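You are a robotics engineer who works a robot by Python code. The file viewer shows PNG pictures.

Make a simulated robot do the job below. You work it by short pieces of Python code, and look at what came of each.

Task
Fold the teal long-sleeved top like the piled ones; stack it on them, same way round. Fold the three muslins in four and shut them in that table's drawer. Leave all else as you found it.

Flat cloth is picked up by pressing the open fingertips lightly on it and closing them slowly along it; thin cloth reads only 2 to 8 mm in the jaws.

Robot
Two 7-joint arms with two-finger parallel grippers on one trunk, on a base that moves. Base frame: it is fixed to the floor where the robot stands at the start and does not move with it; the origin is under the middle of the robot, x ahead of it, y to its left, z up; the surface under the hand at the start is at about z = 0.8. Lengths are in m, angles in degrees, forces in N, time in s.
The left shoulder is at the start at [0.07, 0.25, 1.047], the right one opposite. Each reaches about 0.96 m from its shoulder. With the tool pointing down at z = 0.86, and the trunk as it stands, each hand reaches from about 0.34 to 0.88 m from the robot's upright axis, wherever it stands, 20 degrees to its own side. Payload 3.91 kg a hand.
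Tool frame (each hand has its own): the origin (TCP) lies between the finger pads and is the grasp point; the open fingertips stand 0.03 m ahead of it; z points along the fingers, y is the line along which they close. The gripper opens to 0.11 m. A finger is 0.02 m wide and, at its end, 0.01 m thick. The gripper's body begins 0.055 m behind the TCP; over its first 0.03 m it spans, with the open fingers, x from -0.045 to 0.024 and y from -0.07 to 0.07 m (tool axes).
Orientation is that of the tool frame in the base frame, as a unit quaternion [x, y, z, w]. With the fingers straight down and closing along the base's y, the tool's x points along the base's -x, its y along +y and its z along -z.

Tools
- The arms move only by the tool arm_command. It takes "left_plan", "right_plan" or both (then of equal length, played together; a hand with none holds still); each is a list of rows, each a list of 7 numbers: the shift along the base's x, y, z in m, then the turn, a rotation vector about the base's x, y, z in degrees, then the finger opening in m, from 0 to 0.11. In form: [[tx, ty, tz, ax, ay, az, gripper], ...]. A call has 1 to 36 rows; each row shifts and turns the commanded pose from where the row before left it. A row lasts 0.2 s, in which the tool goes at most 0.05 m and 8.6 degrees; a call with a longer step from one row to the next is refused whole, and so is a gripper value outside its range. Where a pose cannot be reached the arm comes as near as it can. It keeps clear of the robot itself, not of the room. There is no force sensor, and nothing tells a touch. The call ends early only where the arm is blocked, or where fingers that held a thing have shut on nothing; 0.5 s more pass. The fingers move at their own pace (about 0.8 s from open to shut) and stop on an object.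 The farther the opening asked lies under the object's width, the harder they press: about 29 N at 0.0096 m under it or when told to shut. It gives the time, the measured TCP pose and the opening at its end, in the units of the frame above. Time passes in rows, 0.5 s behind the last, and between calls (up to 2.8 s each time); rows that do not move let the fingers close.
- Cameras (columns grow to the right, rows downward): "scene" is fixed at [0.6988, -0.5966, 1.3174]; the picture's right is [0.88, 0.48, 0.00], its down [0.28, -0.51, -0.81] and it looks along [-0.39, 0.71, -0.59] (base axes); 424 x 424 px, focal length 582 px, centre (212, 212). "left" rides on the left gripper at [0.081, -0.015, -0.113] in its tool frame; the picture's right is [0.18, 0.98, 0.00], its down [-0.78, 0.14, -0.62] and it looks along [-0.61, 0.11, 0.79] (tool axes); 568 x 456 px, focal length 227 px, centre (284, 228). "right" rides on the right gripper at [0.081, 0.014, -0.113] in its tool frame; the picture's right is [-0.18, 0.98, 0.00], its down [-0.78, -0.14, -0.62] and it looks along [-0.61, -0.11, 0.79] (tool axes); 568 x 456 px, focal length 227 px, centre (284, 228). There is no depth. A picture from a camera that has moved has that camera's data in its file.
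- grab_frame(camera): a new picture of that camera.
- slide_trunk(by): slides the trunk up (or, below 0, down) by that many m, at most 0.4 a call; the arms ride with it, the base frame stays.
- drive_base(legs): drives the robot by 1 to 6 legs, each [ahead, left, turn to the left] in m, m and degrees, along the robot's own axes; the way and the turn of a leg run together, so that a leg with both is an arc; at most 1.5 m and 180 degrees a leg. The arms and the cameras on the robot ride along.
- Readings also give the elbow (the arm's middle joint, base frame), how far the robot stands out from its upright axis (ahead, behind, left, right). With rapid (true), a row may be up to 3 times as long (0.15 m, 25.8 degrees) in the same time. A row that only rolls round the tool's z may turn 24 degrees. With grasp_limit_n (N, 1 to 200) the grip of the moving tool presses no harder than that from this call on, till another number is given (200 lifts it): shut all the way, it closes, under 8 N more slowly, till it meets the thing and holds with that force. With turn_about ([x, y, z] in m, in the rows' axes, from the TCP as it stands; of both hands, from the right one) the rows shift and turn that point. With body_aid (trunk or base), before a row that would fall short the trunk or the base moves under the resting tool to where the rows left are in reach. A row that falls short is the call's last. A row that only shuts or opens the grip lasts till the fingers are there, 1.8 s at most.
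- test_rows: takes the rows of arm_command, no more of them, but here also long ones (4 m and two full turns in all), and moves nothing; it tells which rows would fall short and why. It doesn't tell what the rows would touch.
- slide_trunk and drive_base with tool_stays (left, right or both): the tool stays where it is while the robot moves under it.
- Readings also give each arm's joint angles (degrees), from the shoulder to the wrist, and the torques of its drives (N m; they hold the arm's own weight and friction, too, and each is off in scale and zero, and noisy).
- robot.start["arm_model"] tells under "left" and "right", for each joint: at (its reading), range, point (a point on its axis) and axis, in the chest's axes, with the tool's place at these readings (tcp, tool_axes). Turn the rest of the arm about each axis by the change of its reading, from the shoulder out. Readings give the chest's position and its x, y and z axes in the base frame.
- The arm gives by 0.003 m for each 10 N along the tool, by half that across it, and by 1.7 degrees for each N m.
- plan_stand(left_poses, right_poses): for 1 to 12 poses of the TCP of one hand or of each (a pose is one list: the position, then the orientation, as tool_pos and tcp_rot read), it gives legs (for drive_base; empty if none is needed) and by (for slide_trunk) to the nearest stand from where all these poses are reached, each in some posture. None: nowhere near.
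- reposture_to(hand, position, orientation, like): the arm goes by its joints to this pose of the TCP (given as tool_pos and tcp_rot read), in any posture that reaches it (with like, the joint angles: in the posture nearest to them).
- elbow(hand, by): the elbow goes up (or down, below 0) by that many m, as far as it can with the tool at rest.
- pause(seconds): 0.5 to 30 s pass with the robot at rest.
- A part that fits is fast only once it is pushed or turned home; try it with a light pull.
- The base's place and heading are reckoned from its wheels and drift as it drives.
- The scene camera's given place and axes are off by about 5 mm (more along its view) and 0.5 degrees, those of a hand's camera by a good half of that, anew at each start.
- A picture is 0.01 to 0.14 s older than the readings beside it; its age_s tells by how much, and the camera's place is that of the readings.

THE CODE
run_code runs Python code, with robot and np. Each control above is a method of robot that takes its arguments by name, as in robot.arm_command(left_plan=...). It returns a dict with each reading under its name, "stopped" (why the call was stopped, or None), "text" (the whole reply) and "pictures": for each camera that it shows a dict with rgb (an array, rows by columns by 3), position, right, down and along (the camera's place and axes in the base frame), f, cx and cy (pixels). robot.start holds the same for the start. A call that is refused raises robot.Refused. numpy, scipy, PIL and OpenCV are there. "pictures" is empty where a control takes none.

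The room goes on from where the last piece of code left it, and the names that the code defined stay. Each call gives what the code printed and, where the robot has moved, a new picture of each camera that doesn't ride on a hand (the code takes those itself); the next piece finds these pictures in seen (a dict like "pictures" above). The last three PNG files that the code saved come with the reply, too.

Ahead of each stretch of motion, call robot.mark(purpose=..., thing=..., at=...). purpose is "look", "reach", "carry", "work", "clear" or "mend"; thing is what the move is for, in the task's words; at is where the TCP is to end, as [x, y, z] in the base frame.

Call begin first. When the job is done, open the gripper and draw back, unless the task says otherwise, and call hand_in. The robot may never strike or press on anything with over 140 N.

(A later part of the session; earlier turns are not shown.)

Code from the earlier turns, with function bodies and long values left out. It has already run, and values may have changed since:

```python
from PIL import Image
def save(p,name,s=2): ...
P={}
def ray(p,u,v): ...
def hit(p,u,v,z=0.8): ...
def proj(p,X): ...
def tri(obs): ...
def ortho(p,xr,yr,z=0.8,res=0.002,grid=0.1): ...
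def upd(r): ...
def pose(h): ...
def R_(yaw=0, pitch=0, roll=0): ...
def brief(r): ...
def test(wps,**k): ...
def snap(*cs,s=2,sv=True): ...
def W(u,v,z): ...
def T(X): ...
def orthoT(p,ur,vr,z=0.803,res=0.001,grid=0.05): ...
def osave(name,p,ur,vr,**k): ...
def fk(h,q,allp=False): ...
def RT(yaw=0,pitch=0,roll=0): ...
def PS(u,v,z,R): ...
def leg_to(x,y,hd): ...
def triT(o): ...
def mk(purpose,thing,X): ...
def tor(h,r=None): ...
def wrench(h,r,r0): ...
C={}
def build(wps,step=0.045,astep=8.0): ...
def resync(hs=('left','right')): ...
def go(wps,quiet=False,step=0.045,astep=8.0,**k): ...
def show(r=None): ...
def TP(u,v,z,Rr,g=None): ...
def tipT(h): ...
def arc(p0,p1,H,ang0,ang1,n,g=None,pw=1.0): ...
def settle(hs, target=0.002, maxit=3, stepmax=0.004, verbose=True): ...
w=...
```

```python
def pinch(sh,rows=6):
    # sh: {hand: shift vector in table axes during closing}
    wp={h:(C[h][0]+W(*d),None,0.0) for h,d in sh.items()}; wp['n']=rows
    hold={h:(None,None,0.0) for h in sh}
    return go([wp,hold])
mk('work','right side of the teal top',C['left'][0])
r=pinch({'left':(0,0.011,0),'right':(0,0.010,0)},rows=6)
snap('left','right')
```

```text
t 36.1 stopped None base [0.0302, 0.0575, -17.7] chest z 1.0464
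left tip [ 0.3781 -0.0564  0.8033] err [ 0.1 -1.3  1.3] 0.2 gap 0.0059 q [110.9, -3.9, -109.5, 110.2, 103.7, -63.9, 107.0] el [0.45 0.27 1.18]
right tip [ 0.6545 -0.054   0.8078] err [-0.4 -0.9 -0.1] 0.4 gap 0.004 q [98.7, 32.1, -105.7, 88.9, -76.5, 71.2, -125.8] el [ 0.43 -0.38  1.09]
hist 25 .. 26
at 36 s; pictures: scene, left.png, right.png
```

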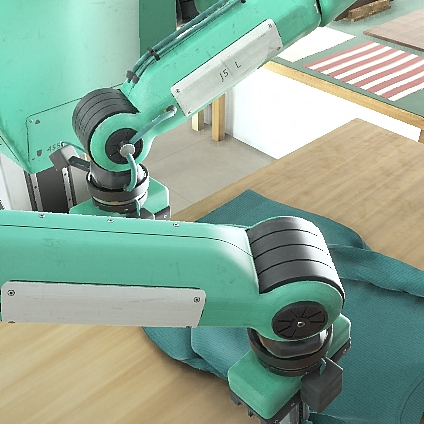

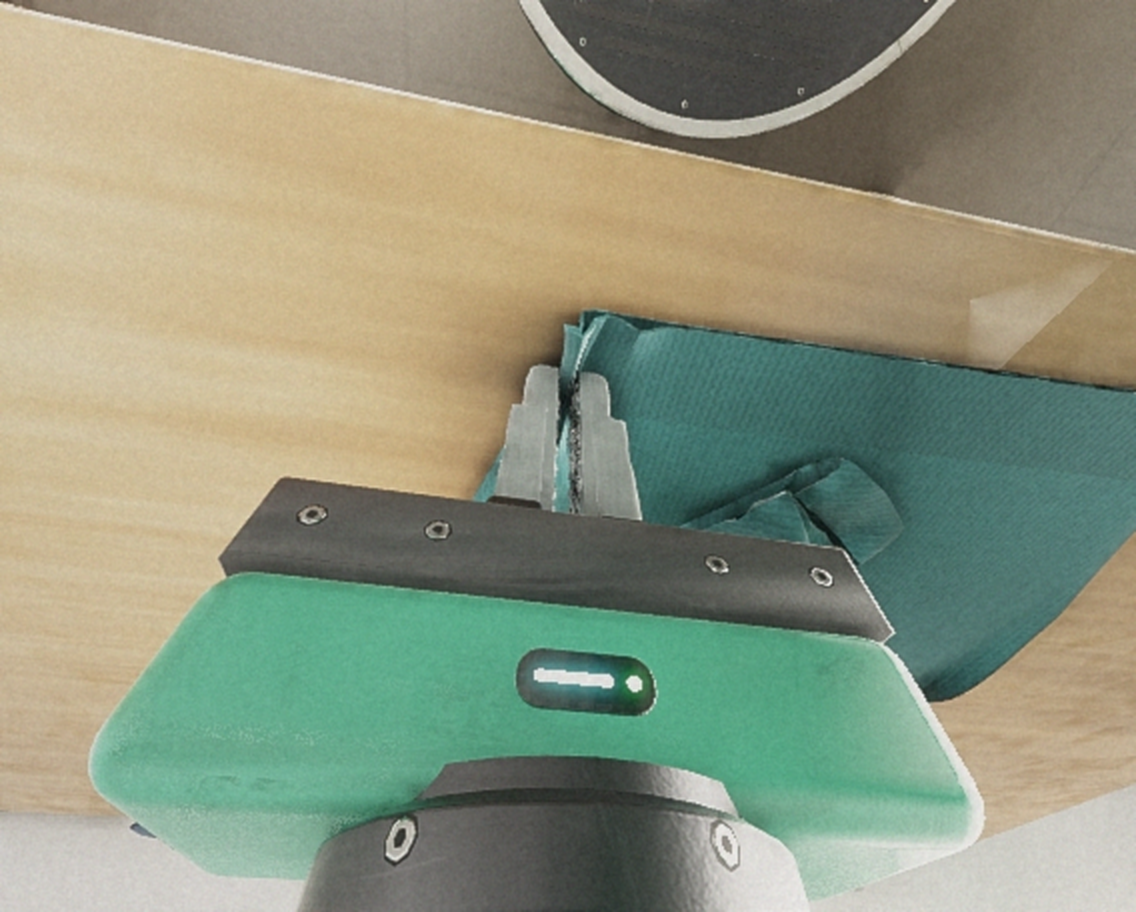

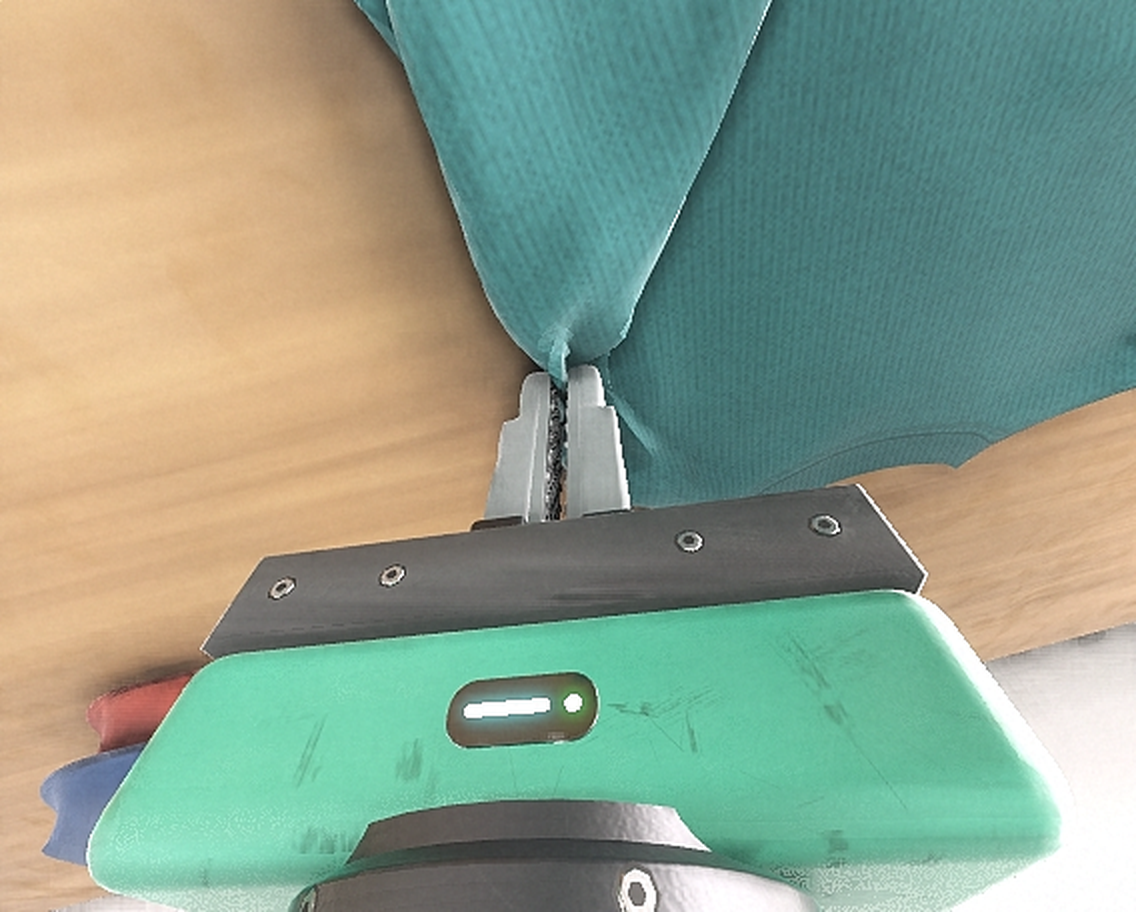

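```python
aL=arc(tipT('left'),[0.373,0.022,0.817],0.036,(0,0,0),(0,0,-38),12)
aR=arc(tipT('right'),[0.662,0.032,0.826],0.042,(0,0,10),(0,0,-35),12)
w=[{'left':x,'right':y} for x,y in zip(aL,aR)]
test(w)
mk('work','right side of the teal top',aL[-1][0])
r=go(w[:8])
snap('left','right')
```

```text
12 rows: every row is in reach
t 38.9 stopped None base [0.0302, 0.0575, -17.7] chest z 1.0464
left tip [0.3744 0.0023 0.8434] err [ 0.3 -0.4 -1. ] 0.3 gap 0.0038 q [109.4, 20.4, -108.1, 129.6, 88.6, -45.8, 109.4] el [0.44 0.44 1.17]
right tip [0.6593 0.0097 0.8572] err [-0.9 -1.  -0.7] 0.1 gap 0.004 q [106.5, 8.3, -112.7, 75.4, -78.1, 93.2, -117.7] el [ 0.47 -0.22  1.15]
hist 27 .. 28
at 39 s; pictures: scene, left.png, right.png
```

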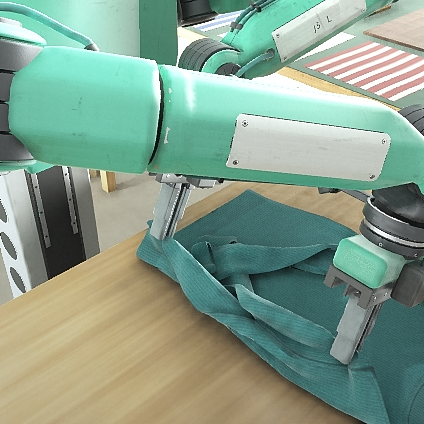

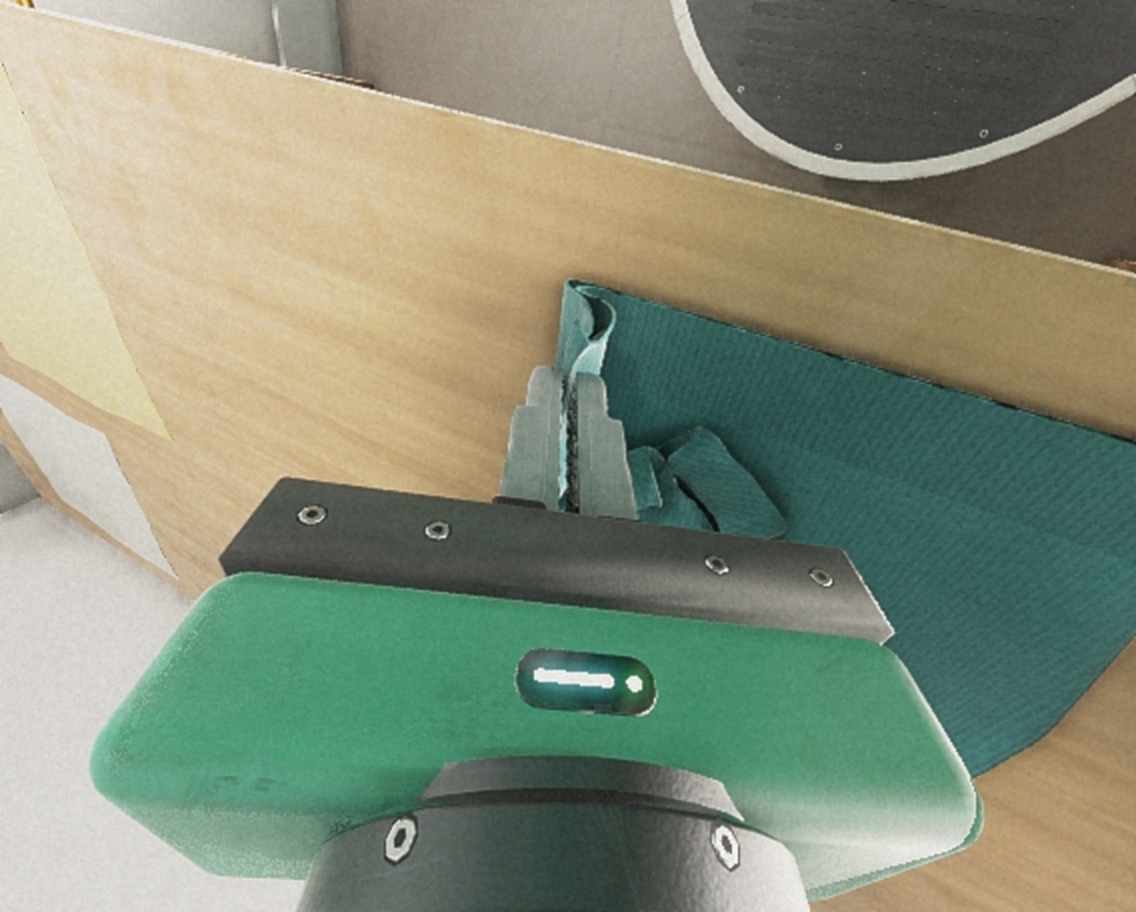

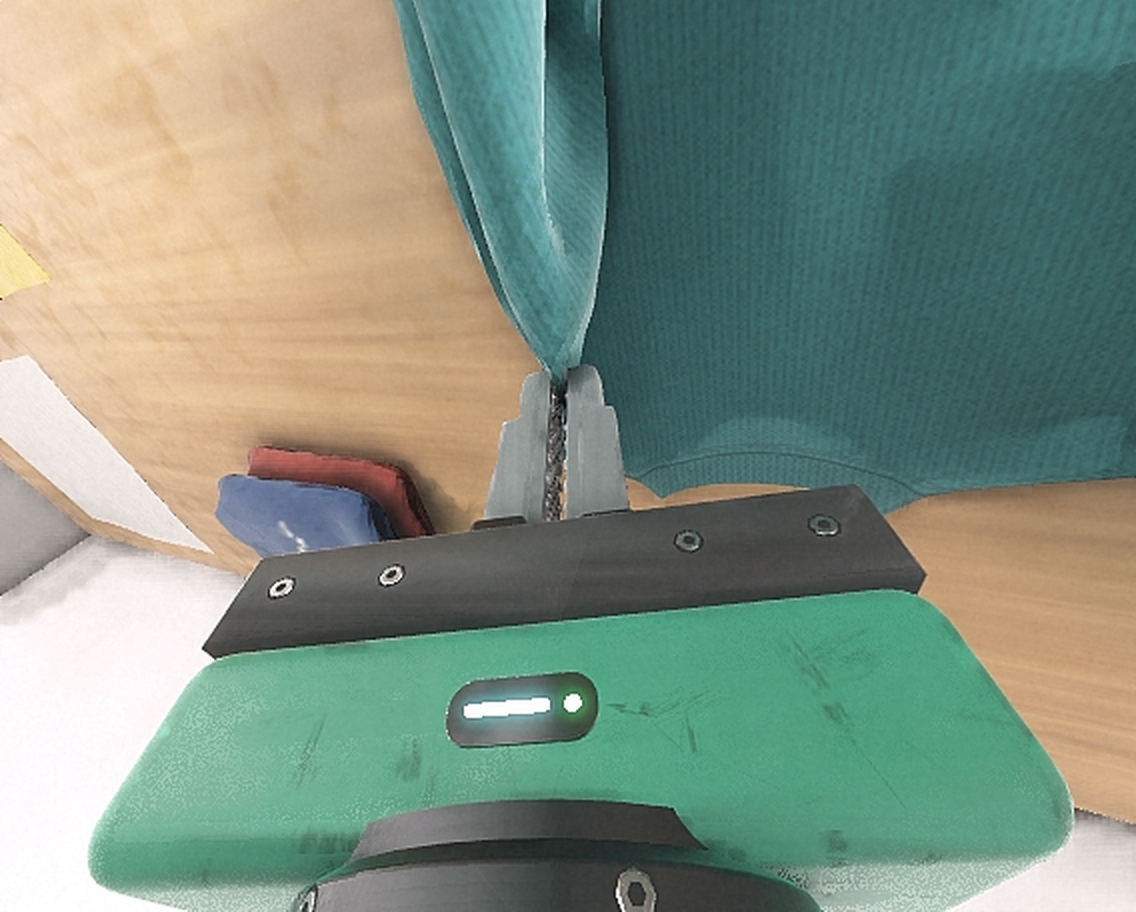

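```python
snap('scene',s=3)
osave('a.png',P['scene'],(0.28,0.8),(-0.2,0.35),z=0.808,res=0.0006)
a=orthoT(P['left'],(0.28,0.55),(-0.15,0.3),z=0.81,res=0.0005); b=orthoT(P['right'],(0.52,0.8),(-0.15,0.3),z=0.81,res=0.0005)
Image.fromarray(np.vstack([b,a])).save('b.png')
```

```text
hist 29 .. 29
at 39 s; pictures: scene.png, a.png, b.png
```

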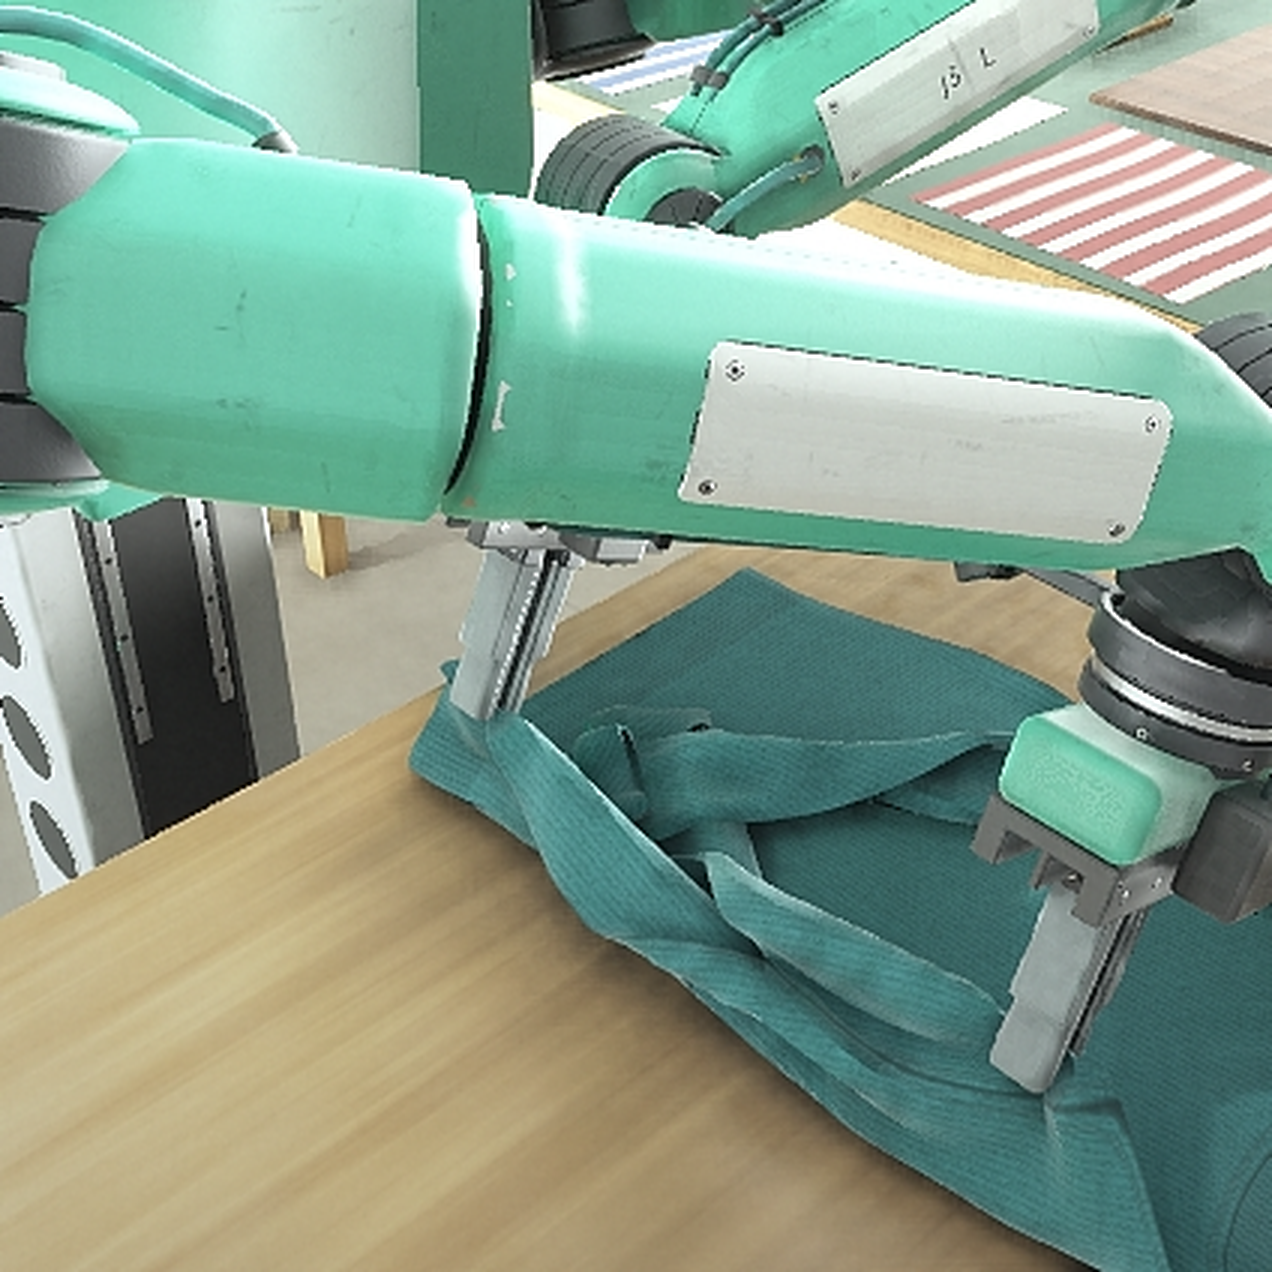

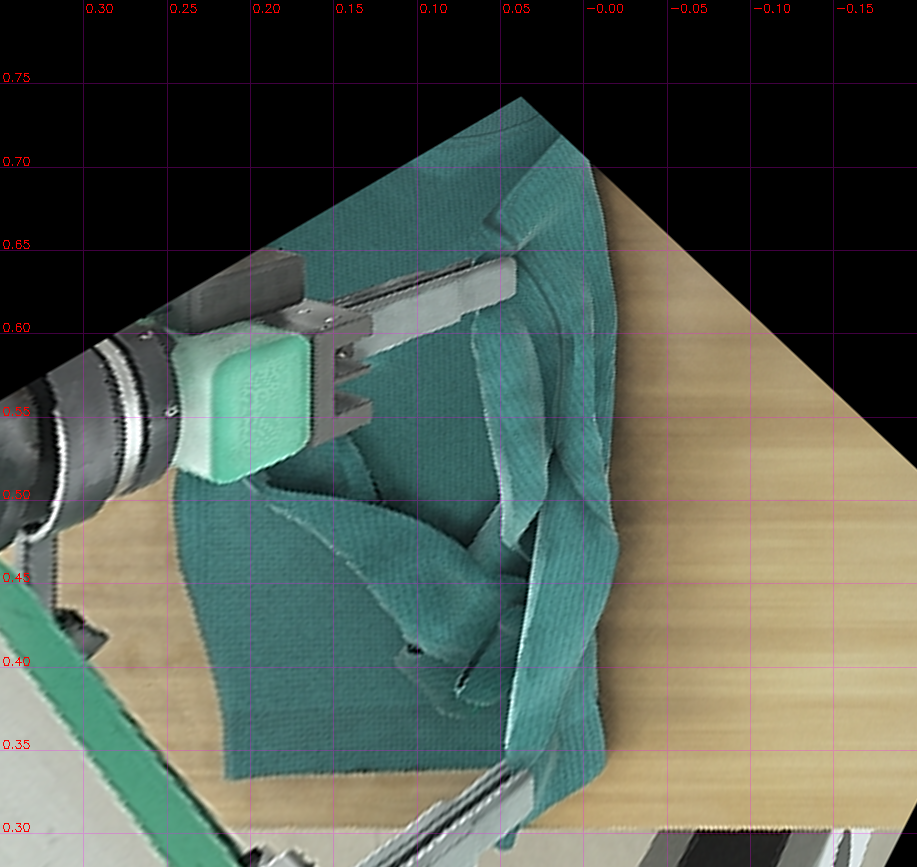

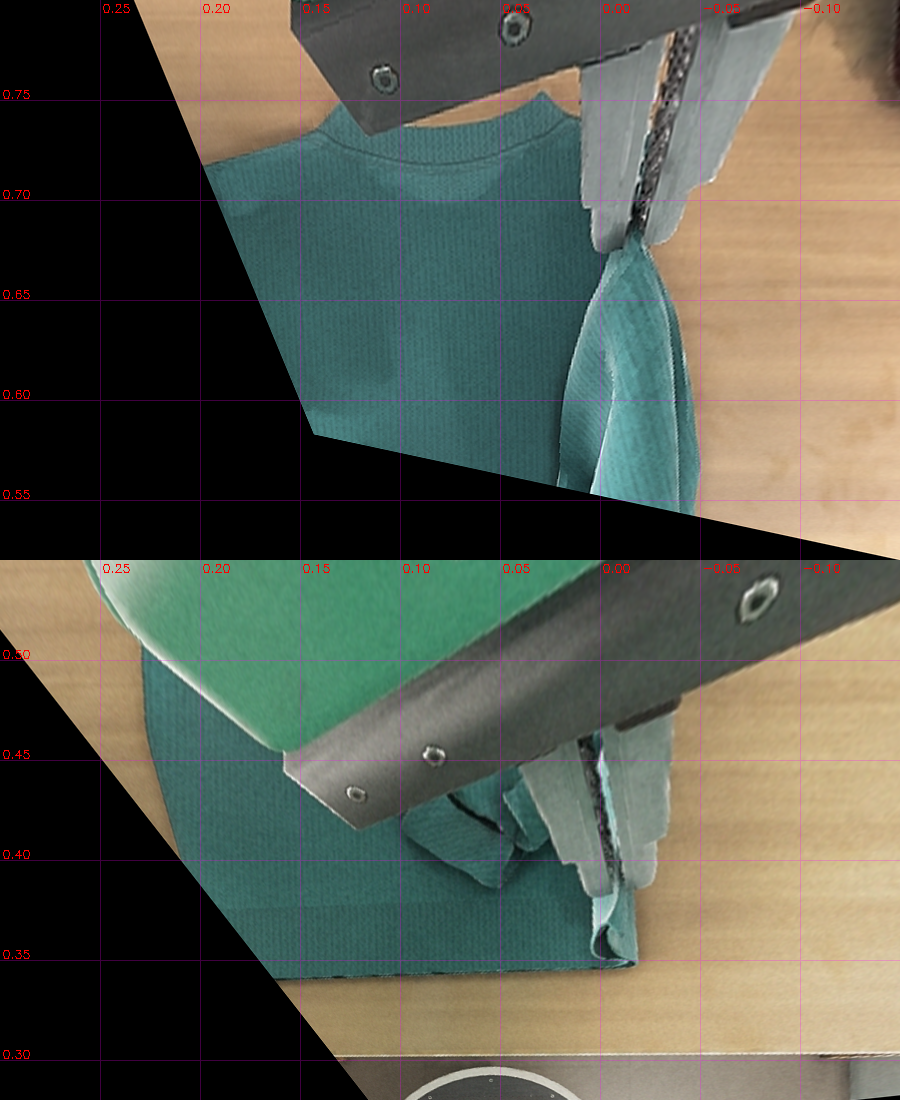

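```python
w2=[{'left':TP(0.374,0.014,0.836,RT(0,0,-30)),'right':TP(0.66,0.024,0.848,RT(0,0,-26))},
    {'left':TP(0.373,0.023,0.826,RT(0,0,-35)),'right':TP(0.661,0.035,0.836,RT(0,0,-31))},
    {'left':TP(0.373,0.027,0.816,RT(0,0,-40)),'right':TP(0.662,0.041,0.823,RT(0,0,-35)),'n':2}]
test(w2)
r=go(w2)
snap('left','right'); snap('scene',s=3)
```

```text
4 rows: every row is in reach
t 40.3 stopped None base [0.0302, 0.0575, -17.7] chest z 1.0474
left tip [0.3726 0.0273 0.8155] err [-0.3  0.4 -0.6] 0.3 gap 0.0036 q [100.0, 32.6, -112.2, 135.2, 70.4, -33.3, 110.4] el [0.42 0.52 1.1 ]
right tip [0.6604 0.0413 0.8222] err [-1.7  0.3 -0.8] 0.1 gap 0.0038 q [102.4, -4.7, -118.8, 64.0, -81.0, 100.9, -117.4] el [ 0.47 -0.13  1.12]
hist 30 .. 31
hist 32 .. 32
at 42 s; pictures: scene, left.png, right.png, scene.png
```

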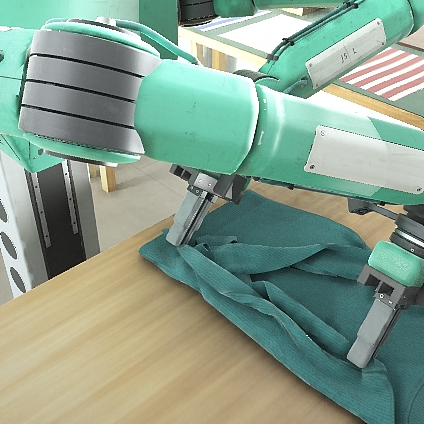

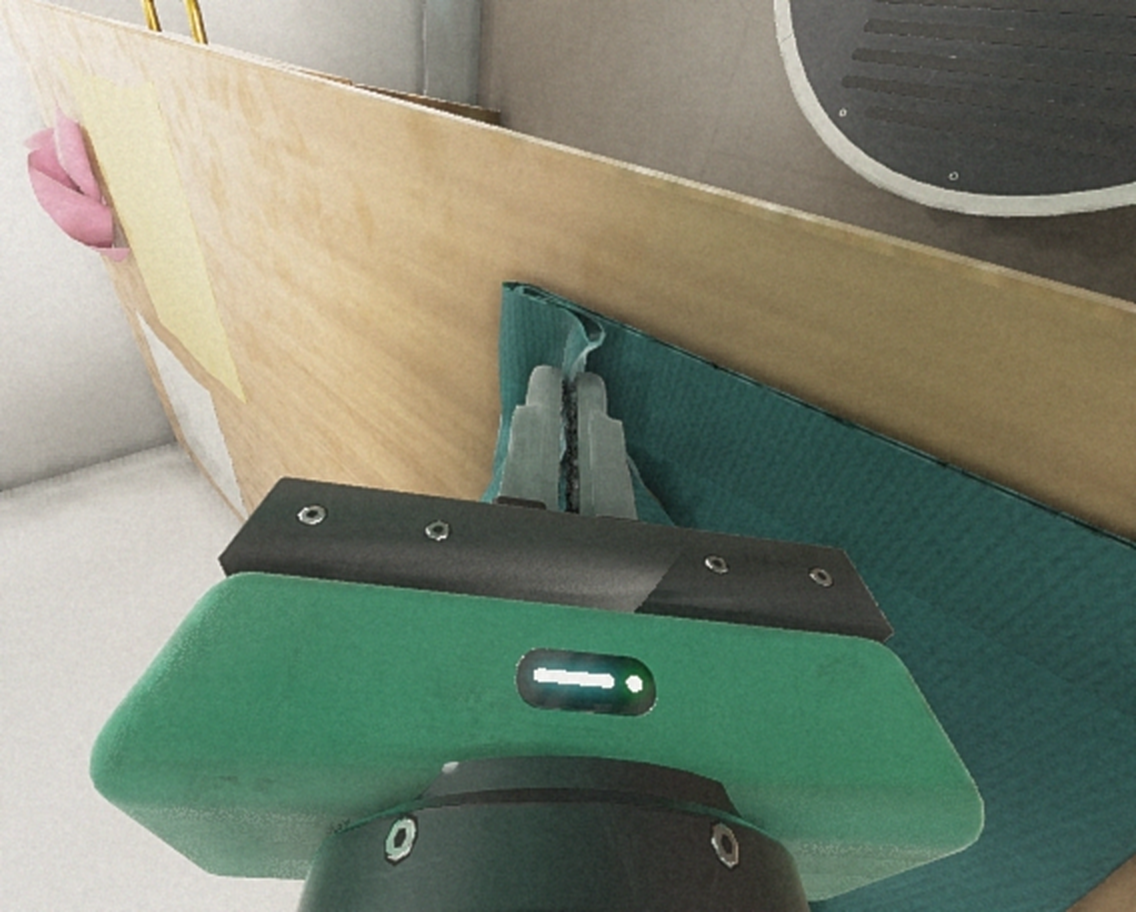

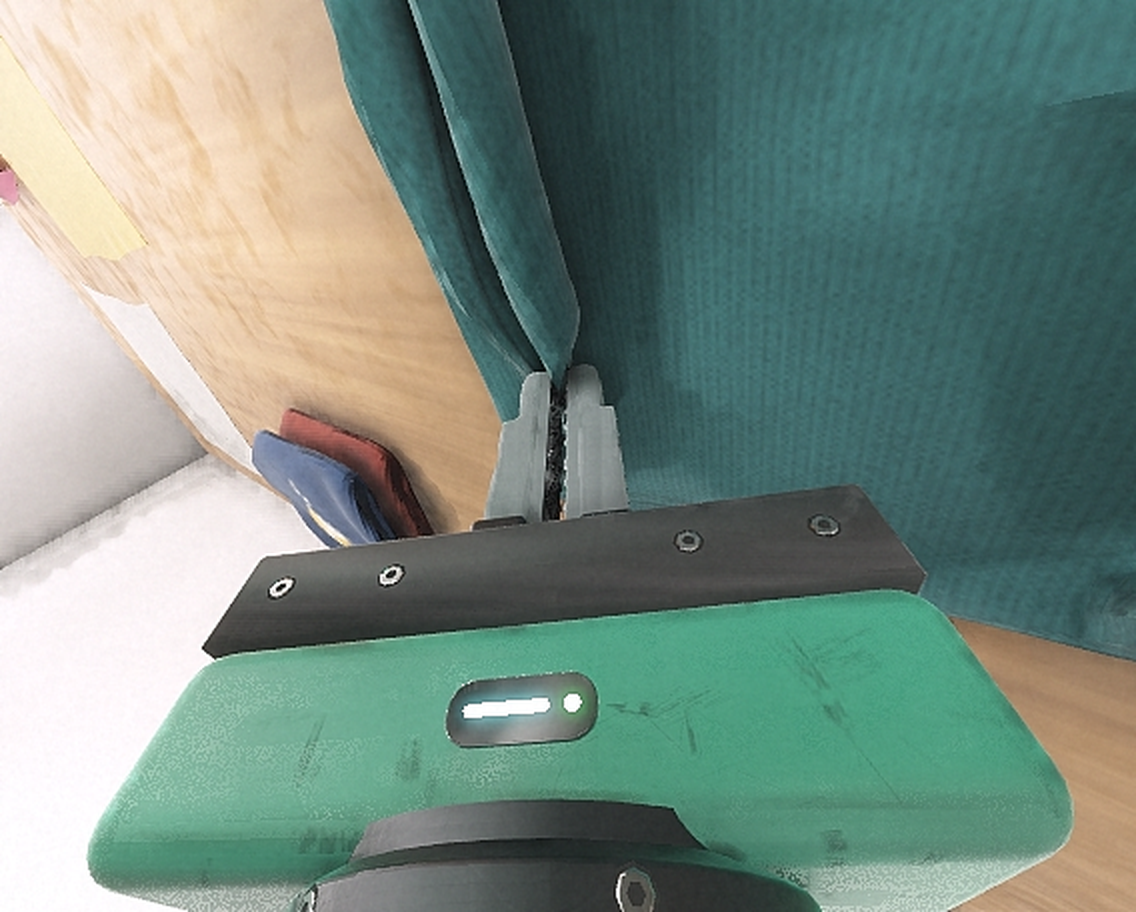

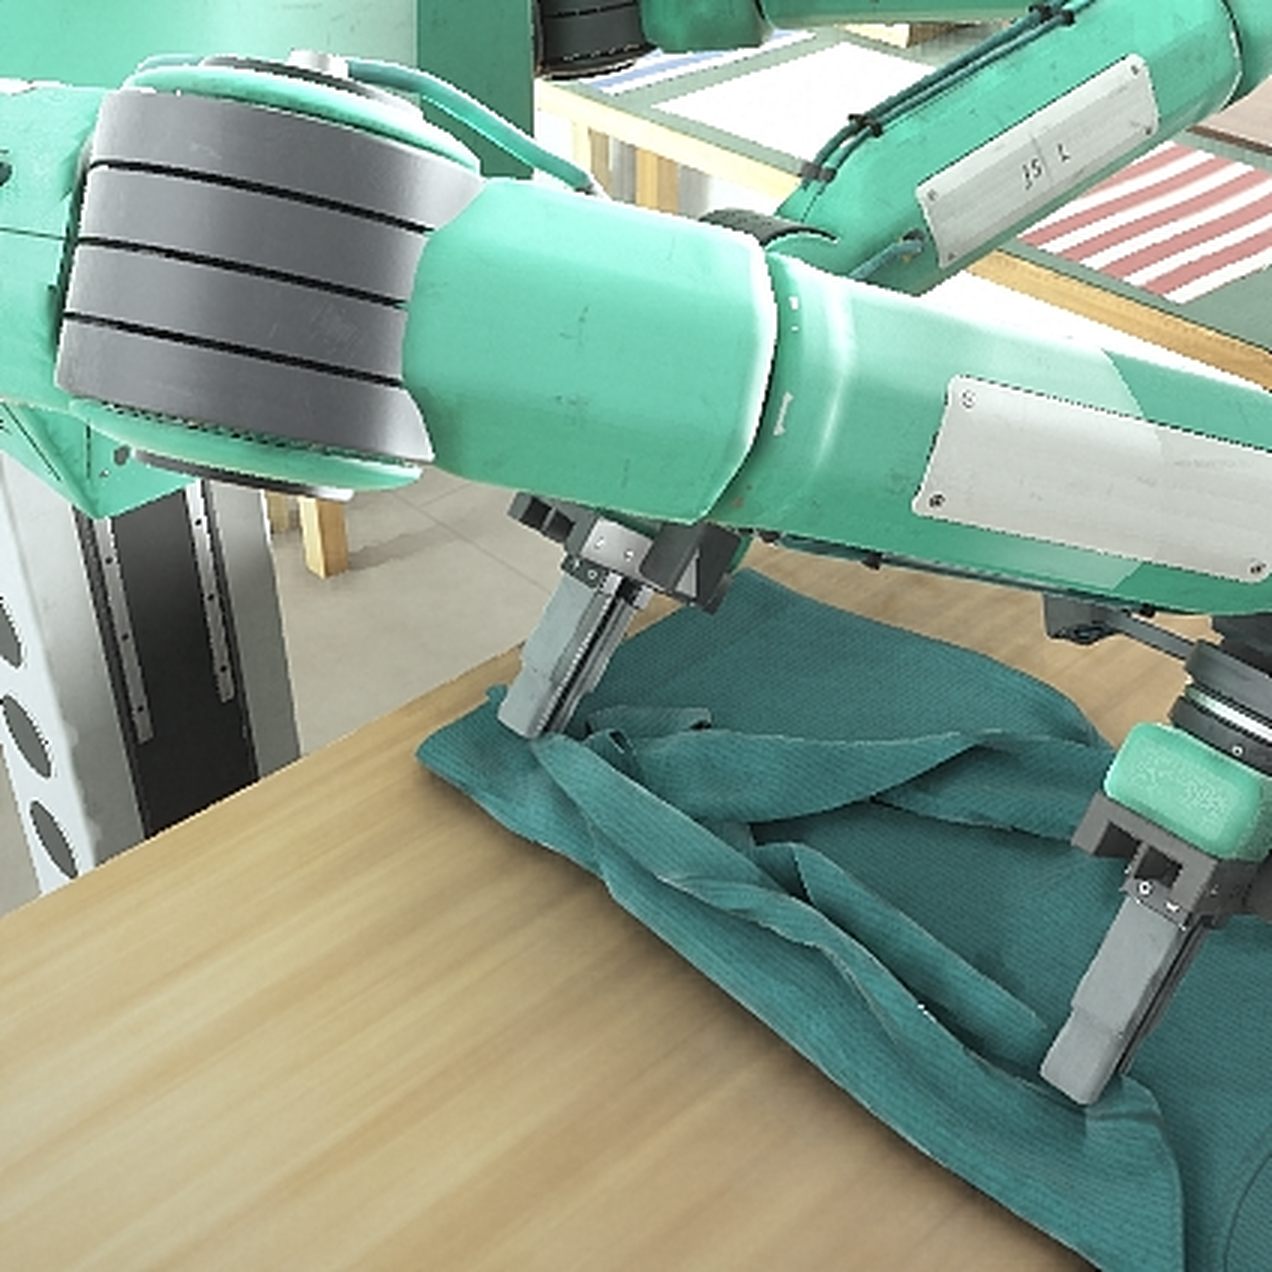

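```python
w=[{'left':TP(0.373,0.029,0.822,RT(0,0,-40),0.022),'right':TP(0.662,0.043,0.828,RT(0,0,-35),0.022),'n':3},
   {'left':TP(0.373,0.055,0.865,RT(0,0,-30),0.028),'right':TP(0.66,0.07,0.875,RT(0,0,-22),0.03),'step':0.025},
   {'left':TP(0.378,0.195,0.90,RT(0,0,0),0.028),'right':TP(0.635,0.185,0.92,RT(0,0,0),0.04)}]
test(w)
mk('reach','left side of the teal top',w[-1]['left'][0])
r=go(w)
snap('left','right','scene')
```

```text
10 rows: every row is in reach
t 47.9 stopped None base [0.0302, 0.0575, -17.7] chest z 1.0464
left tip [0.3773 0.1951 0.8997] err [-0.7  0.3 -0.3] 0.4 gap 0.0287 q [126.3, 37.7, -112.9, 136.0, 110.8, -70.8, 88.9] el [0.35 0.55 1.23]
right tip [0.634  0.1846 0.919 ] err [-1.  -0.2 -1. ] 0.4 gap 0.0409 q [106.5, -2.2, -100.7, 66.0, -70.5, 86.9, -113.5] el [ 0.47 -0.15  1.16]
hist 33 .. 35
at 48 s; pictures: scene, left.png, right.png, scene.png
```

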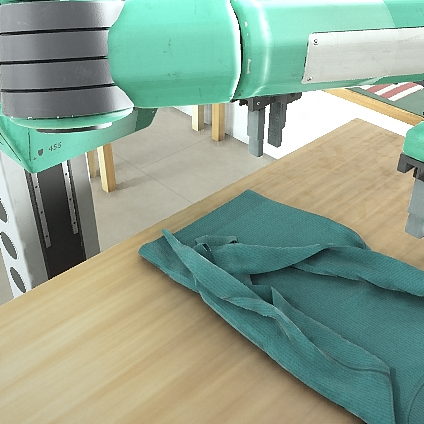

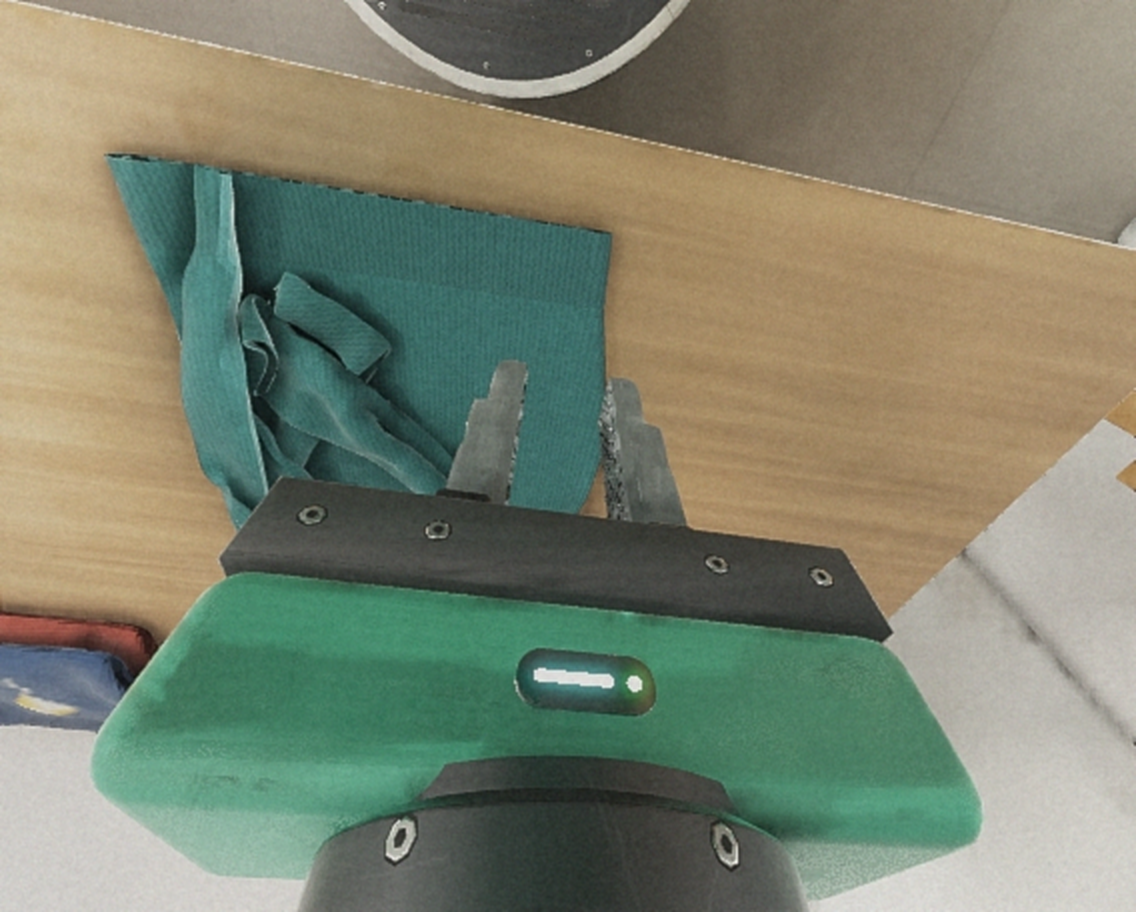

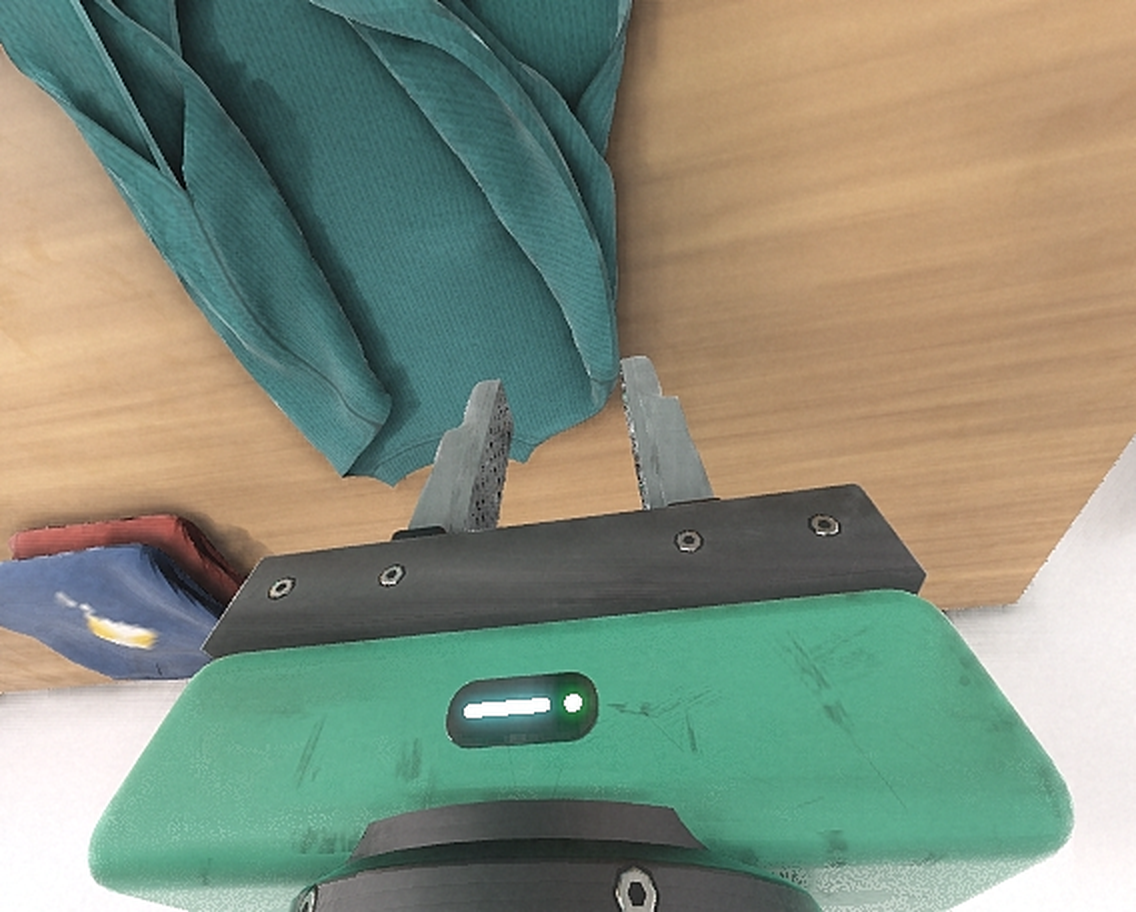

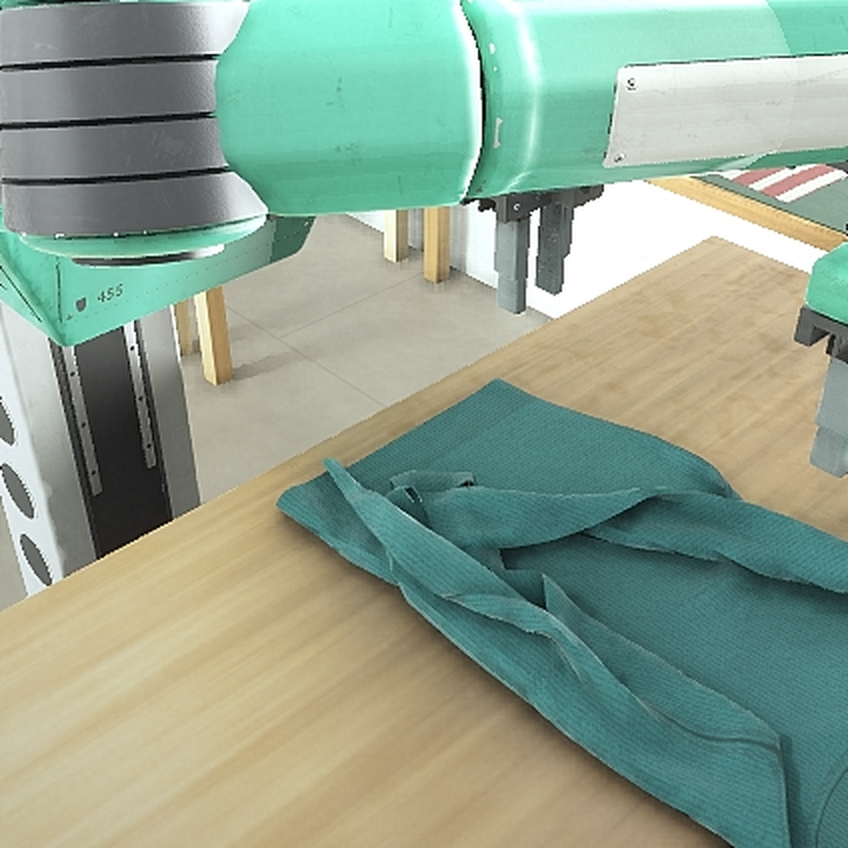

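```python
a=orthoT(P['left'],(0.28,0.55),(-0.1,0.35),z=0.812,res=0.0005); b=orthoT(P['right'],(0.5,0.8),(-0.1,0.35),z=0.812,res=0.0005)
Image.fromarray(np.vstack([b,a])).save('b.png')
osave('a.png',P['scene'],(0.28,0.8),(-0.1,0.35),z=0.81,res=0.0005)
```

```text
at 48 s; pictures: b.png, a.png
```

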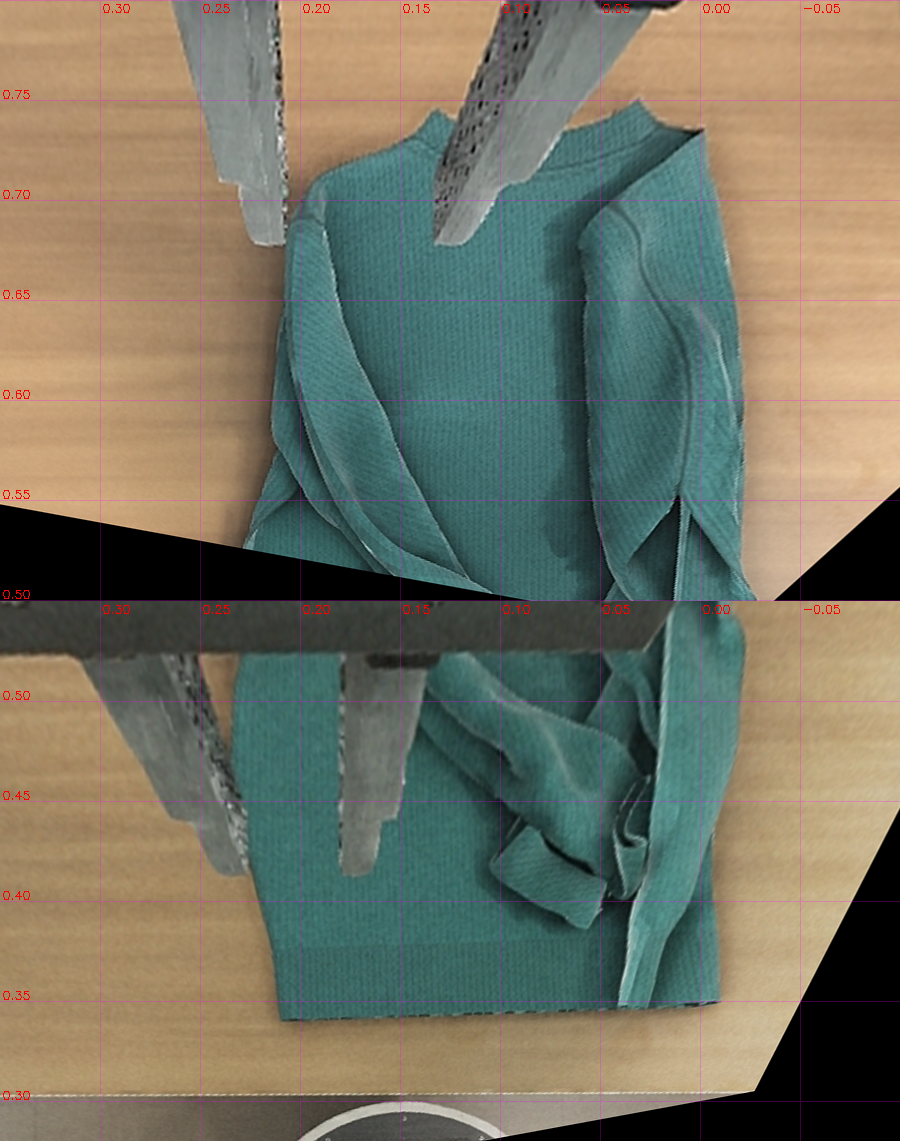

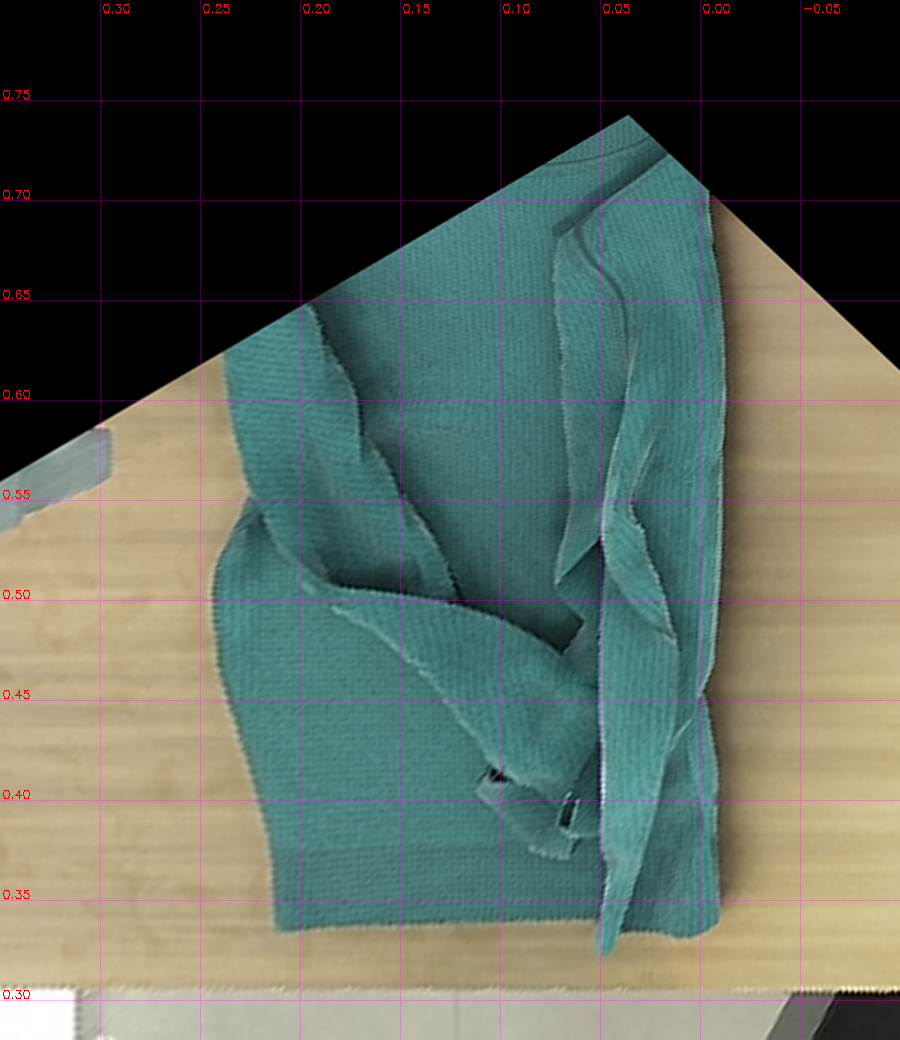

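```python
w=[{'left':TP(0.39,0.209,0.83,RT(0),0.027),'right':TP(0.658,0.204,0.84,RT(0,0,-6),0.032),'step':0.035},
   {'left':TP(0.39,0.209,0.802,RT(0),0.027),'right':TP(0.658,0.204,0.8075,RT(0,0,-6),0.032),'n':3}]
test(w)
r=go(w,quiet=True)
settle(['left','right'])
snap('left','right')
```

```text
6 rows: every row is in reach
t 50.1 stopped None base [0.0303, 0.0575, -17.7] chest z 1.0478
left tip [0.3892 0.2084 0.8022] err [-0.8 -0.4  3.2] 0.3 gap 0.0283 q [115.8, 36.9, -122.2, 136.1, 93.1, -64.2, 92.6] el [0.38 0.54 1.18]
right tip [0.6567 0.2042 0.8069] err [-1.5  0.3  2.4] 0.4 gap 0.0319 q [97.2, -10.7, -107.2, 54.3, -76.4, 84.6, -116.7] el [ 0.47 -0.09  1.09]
hist 36 .. 37
at 50 s; pictures: scene, left.png, right.png
```

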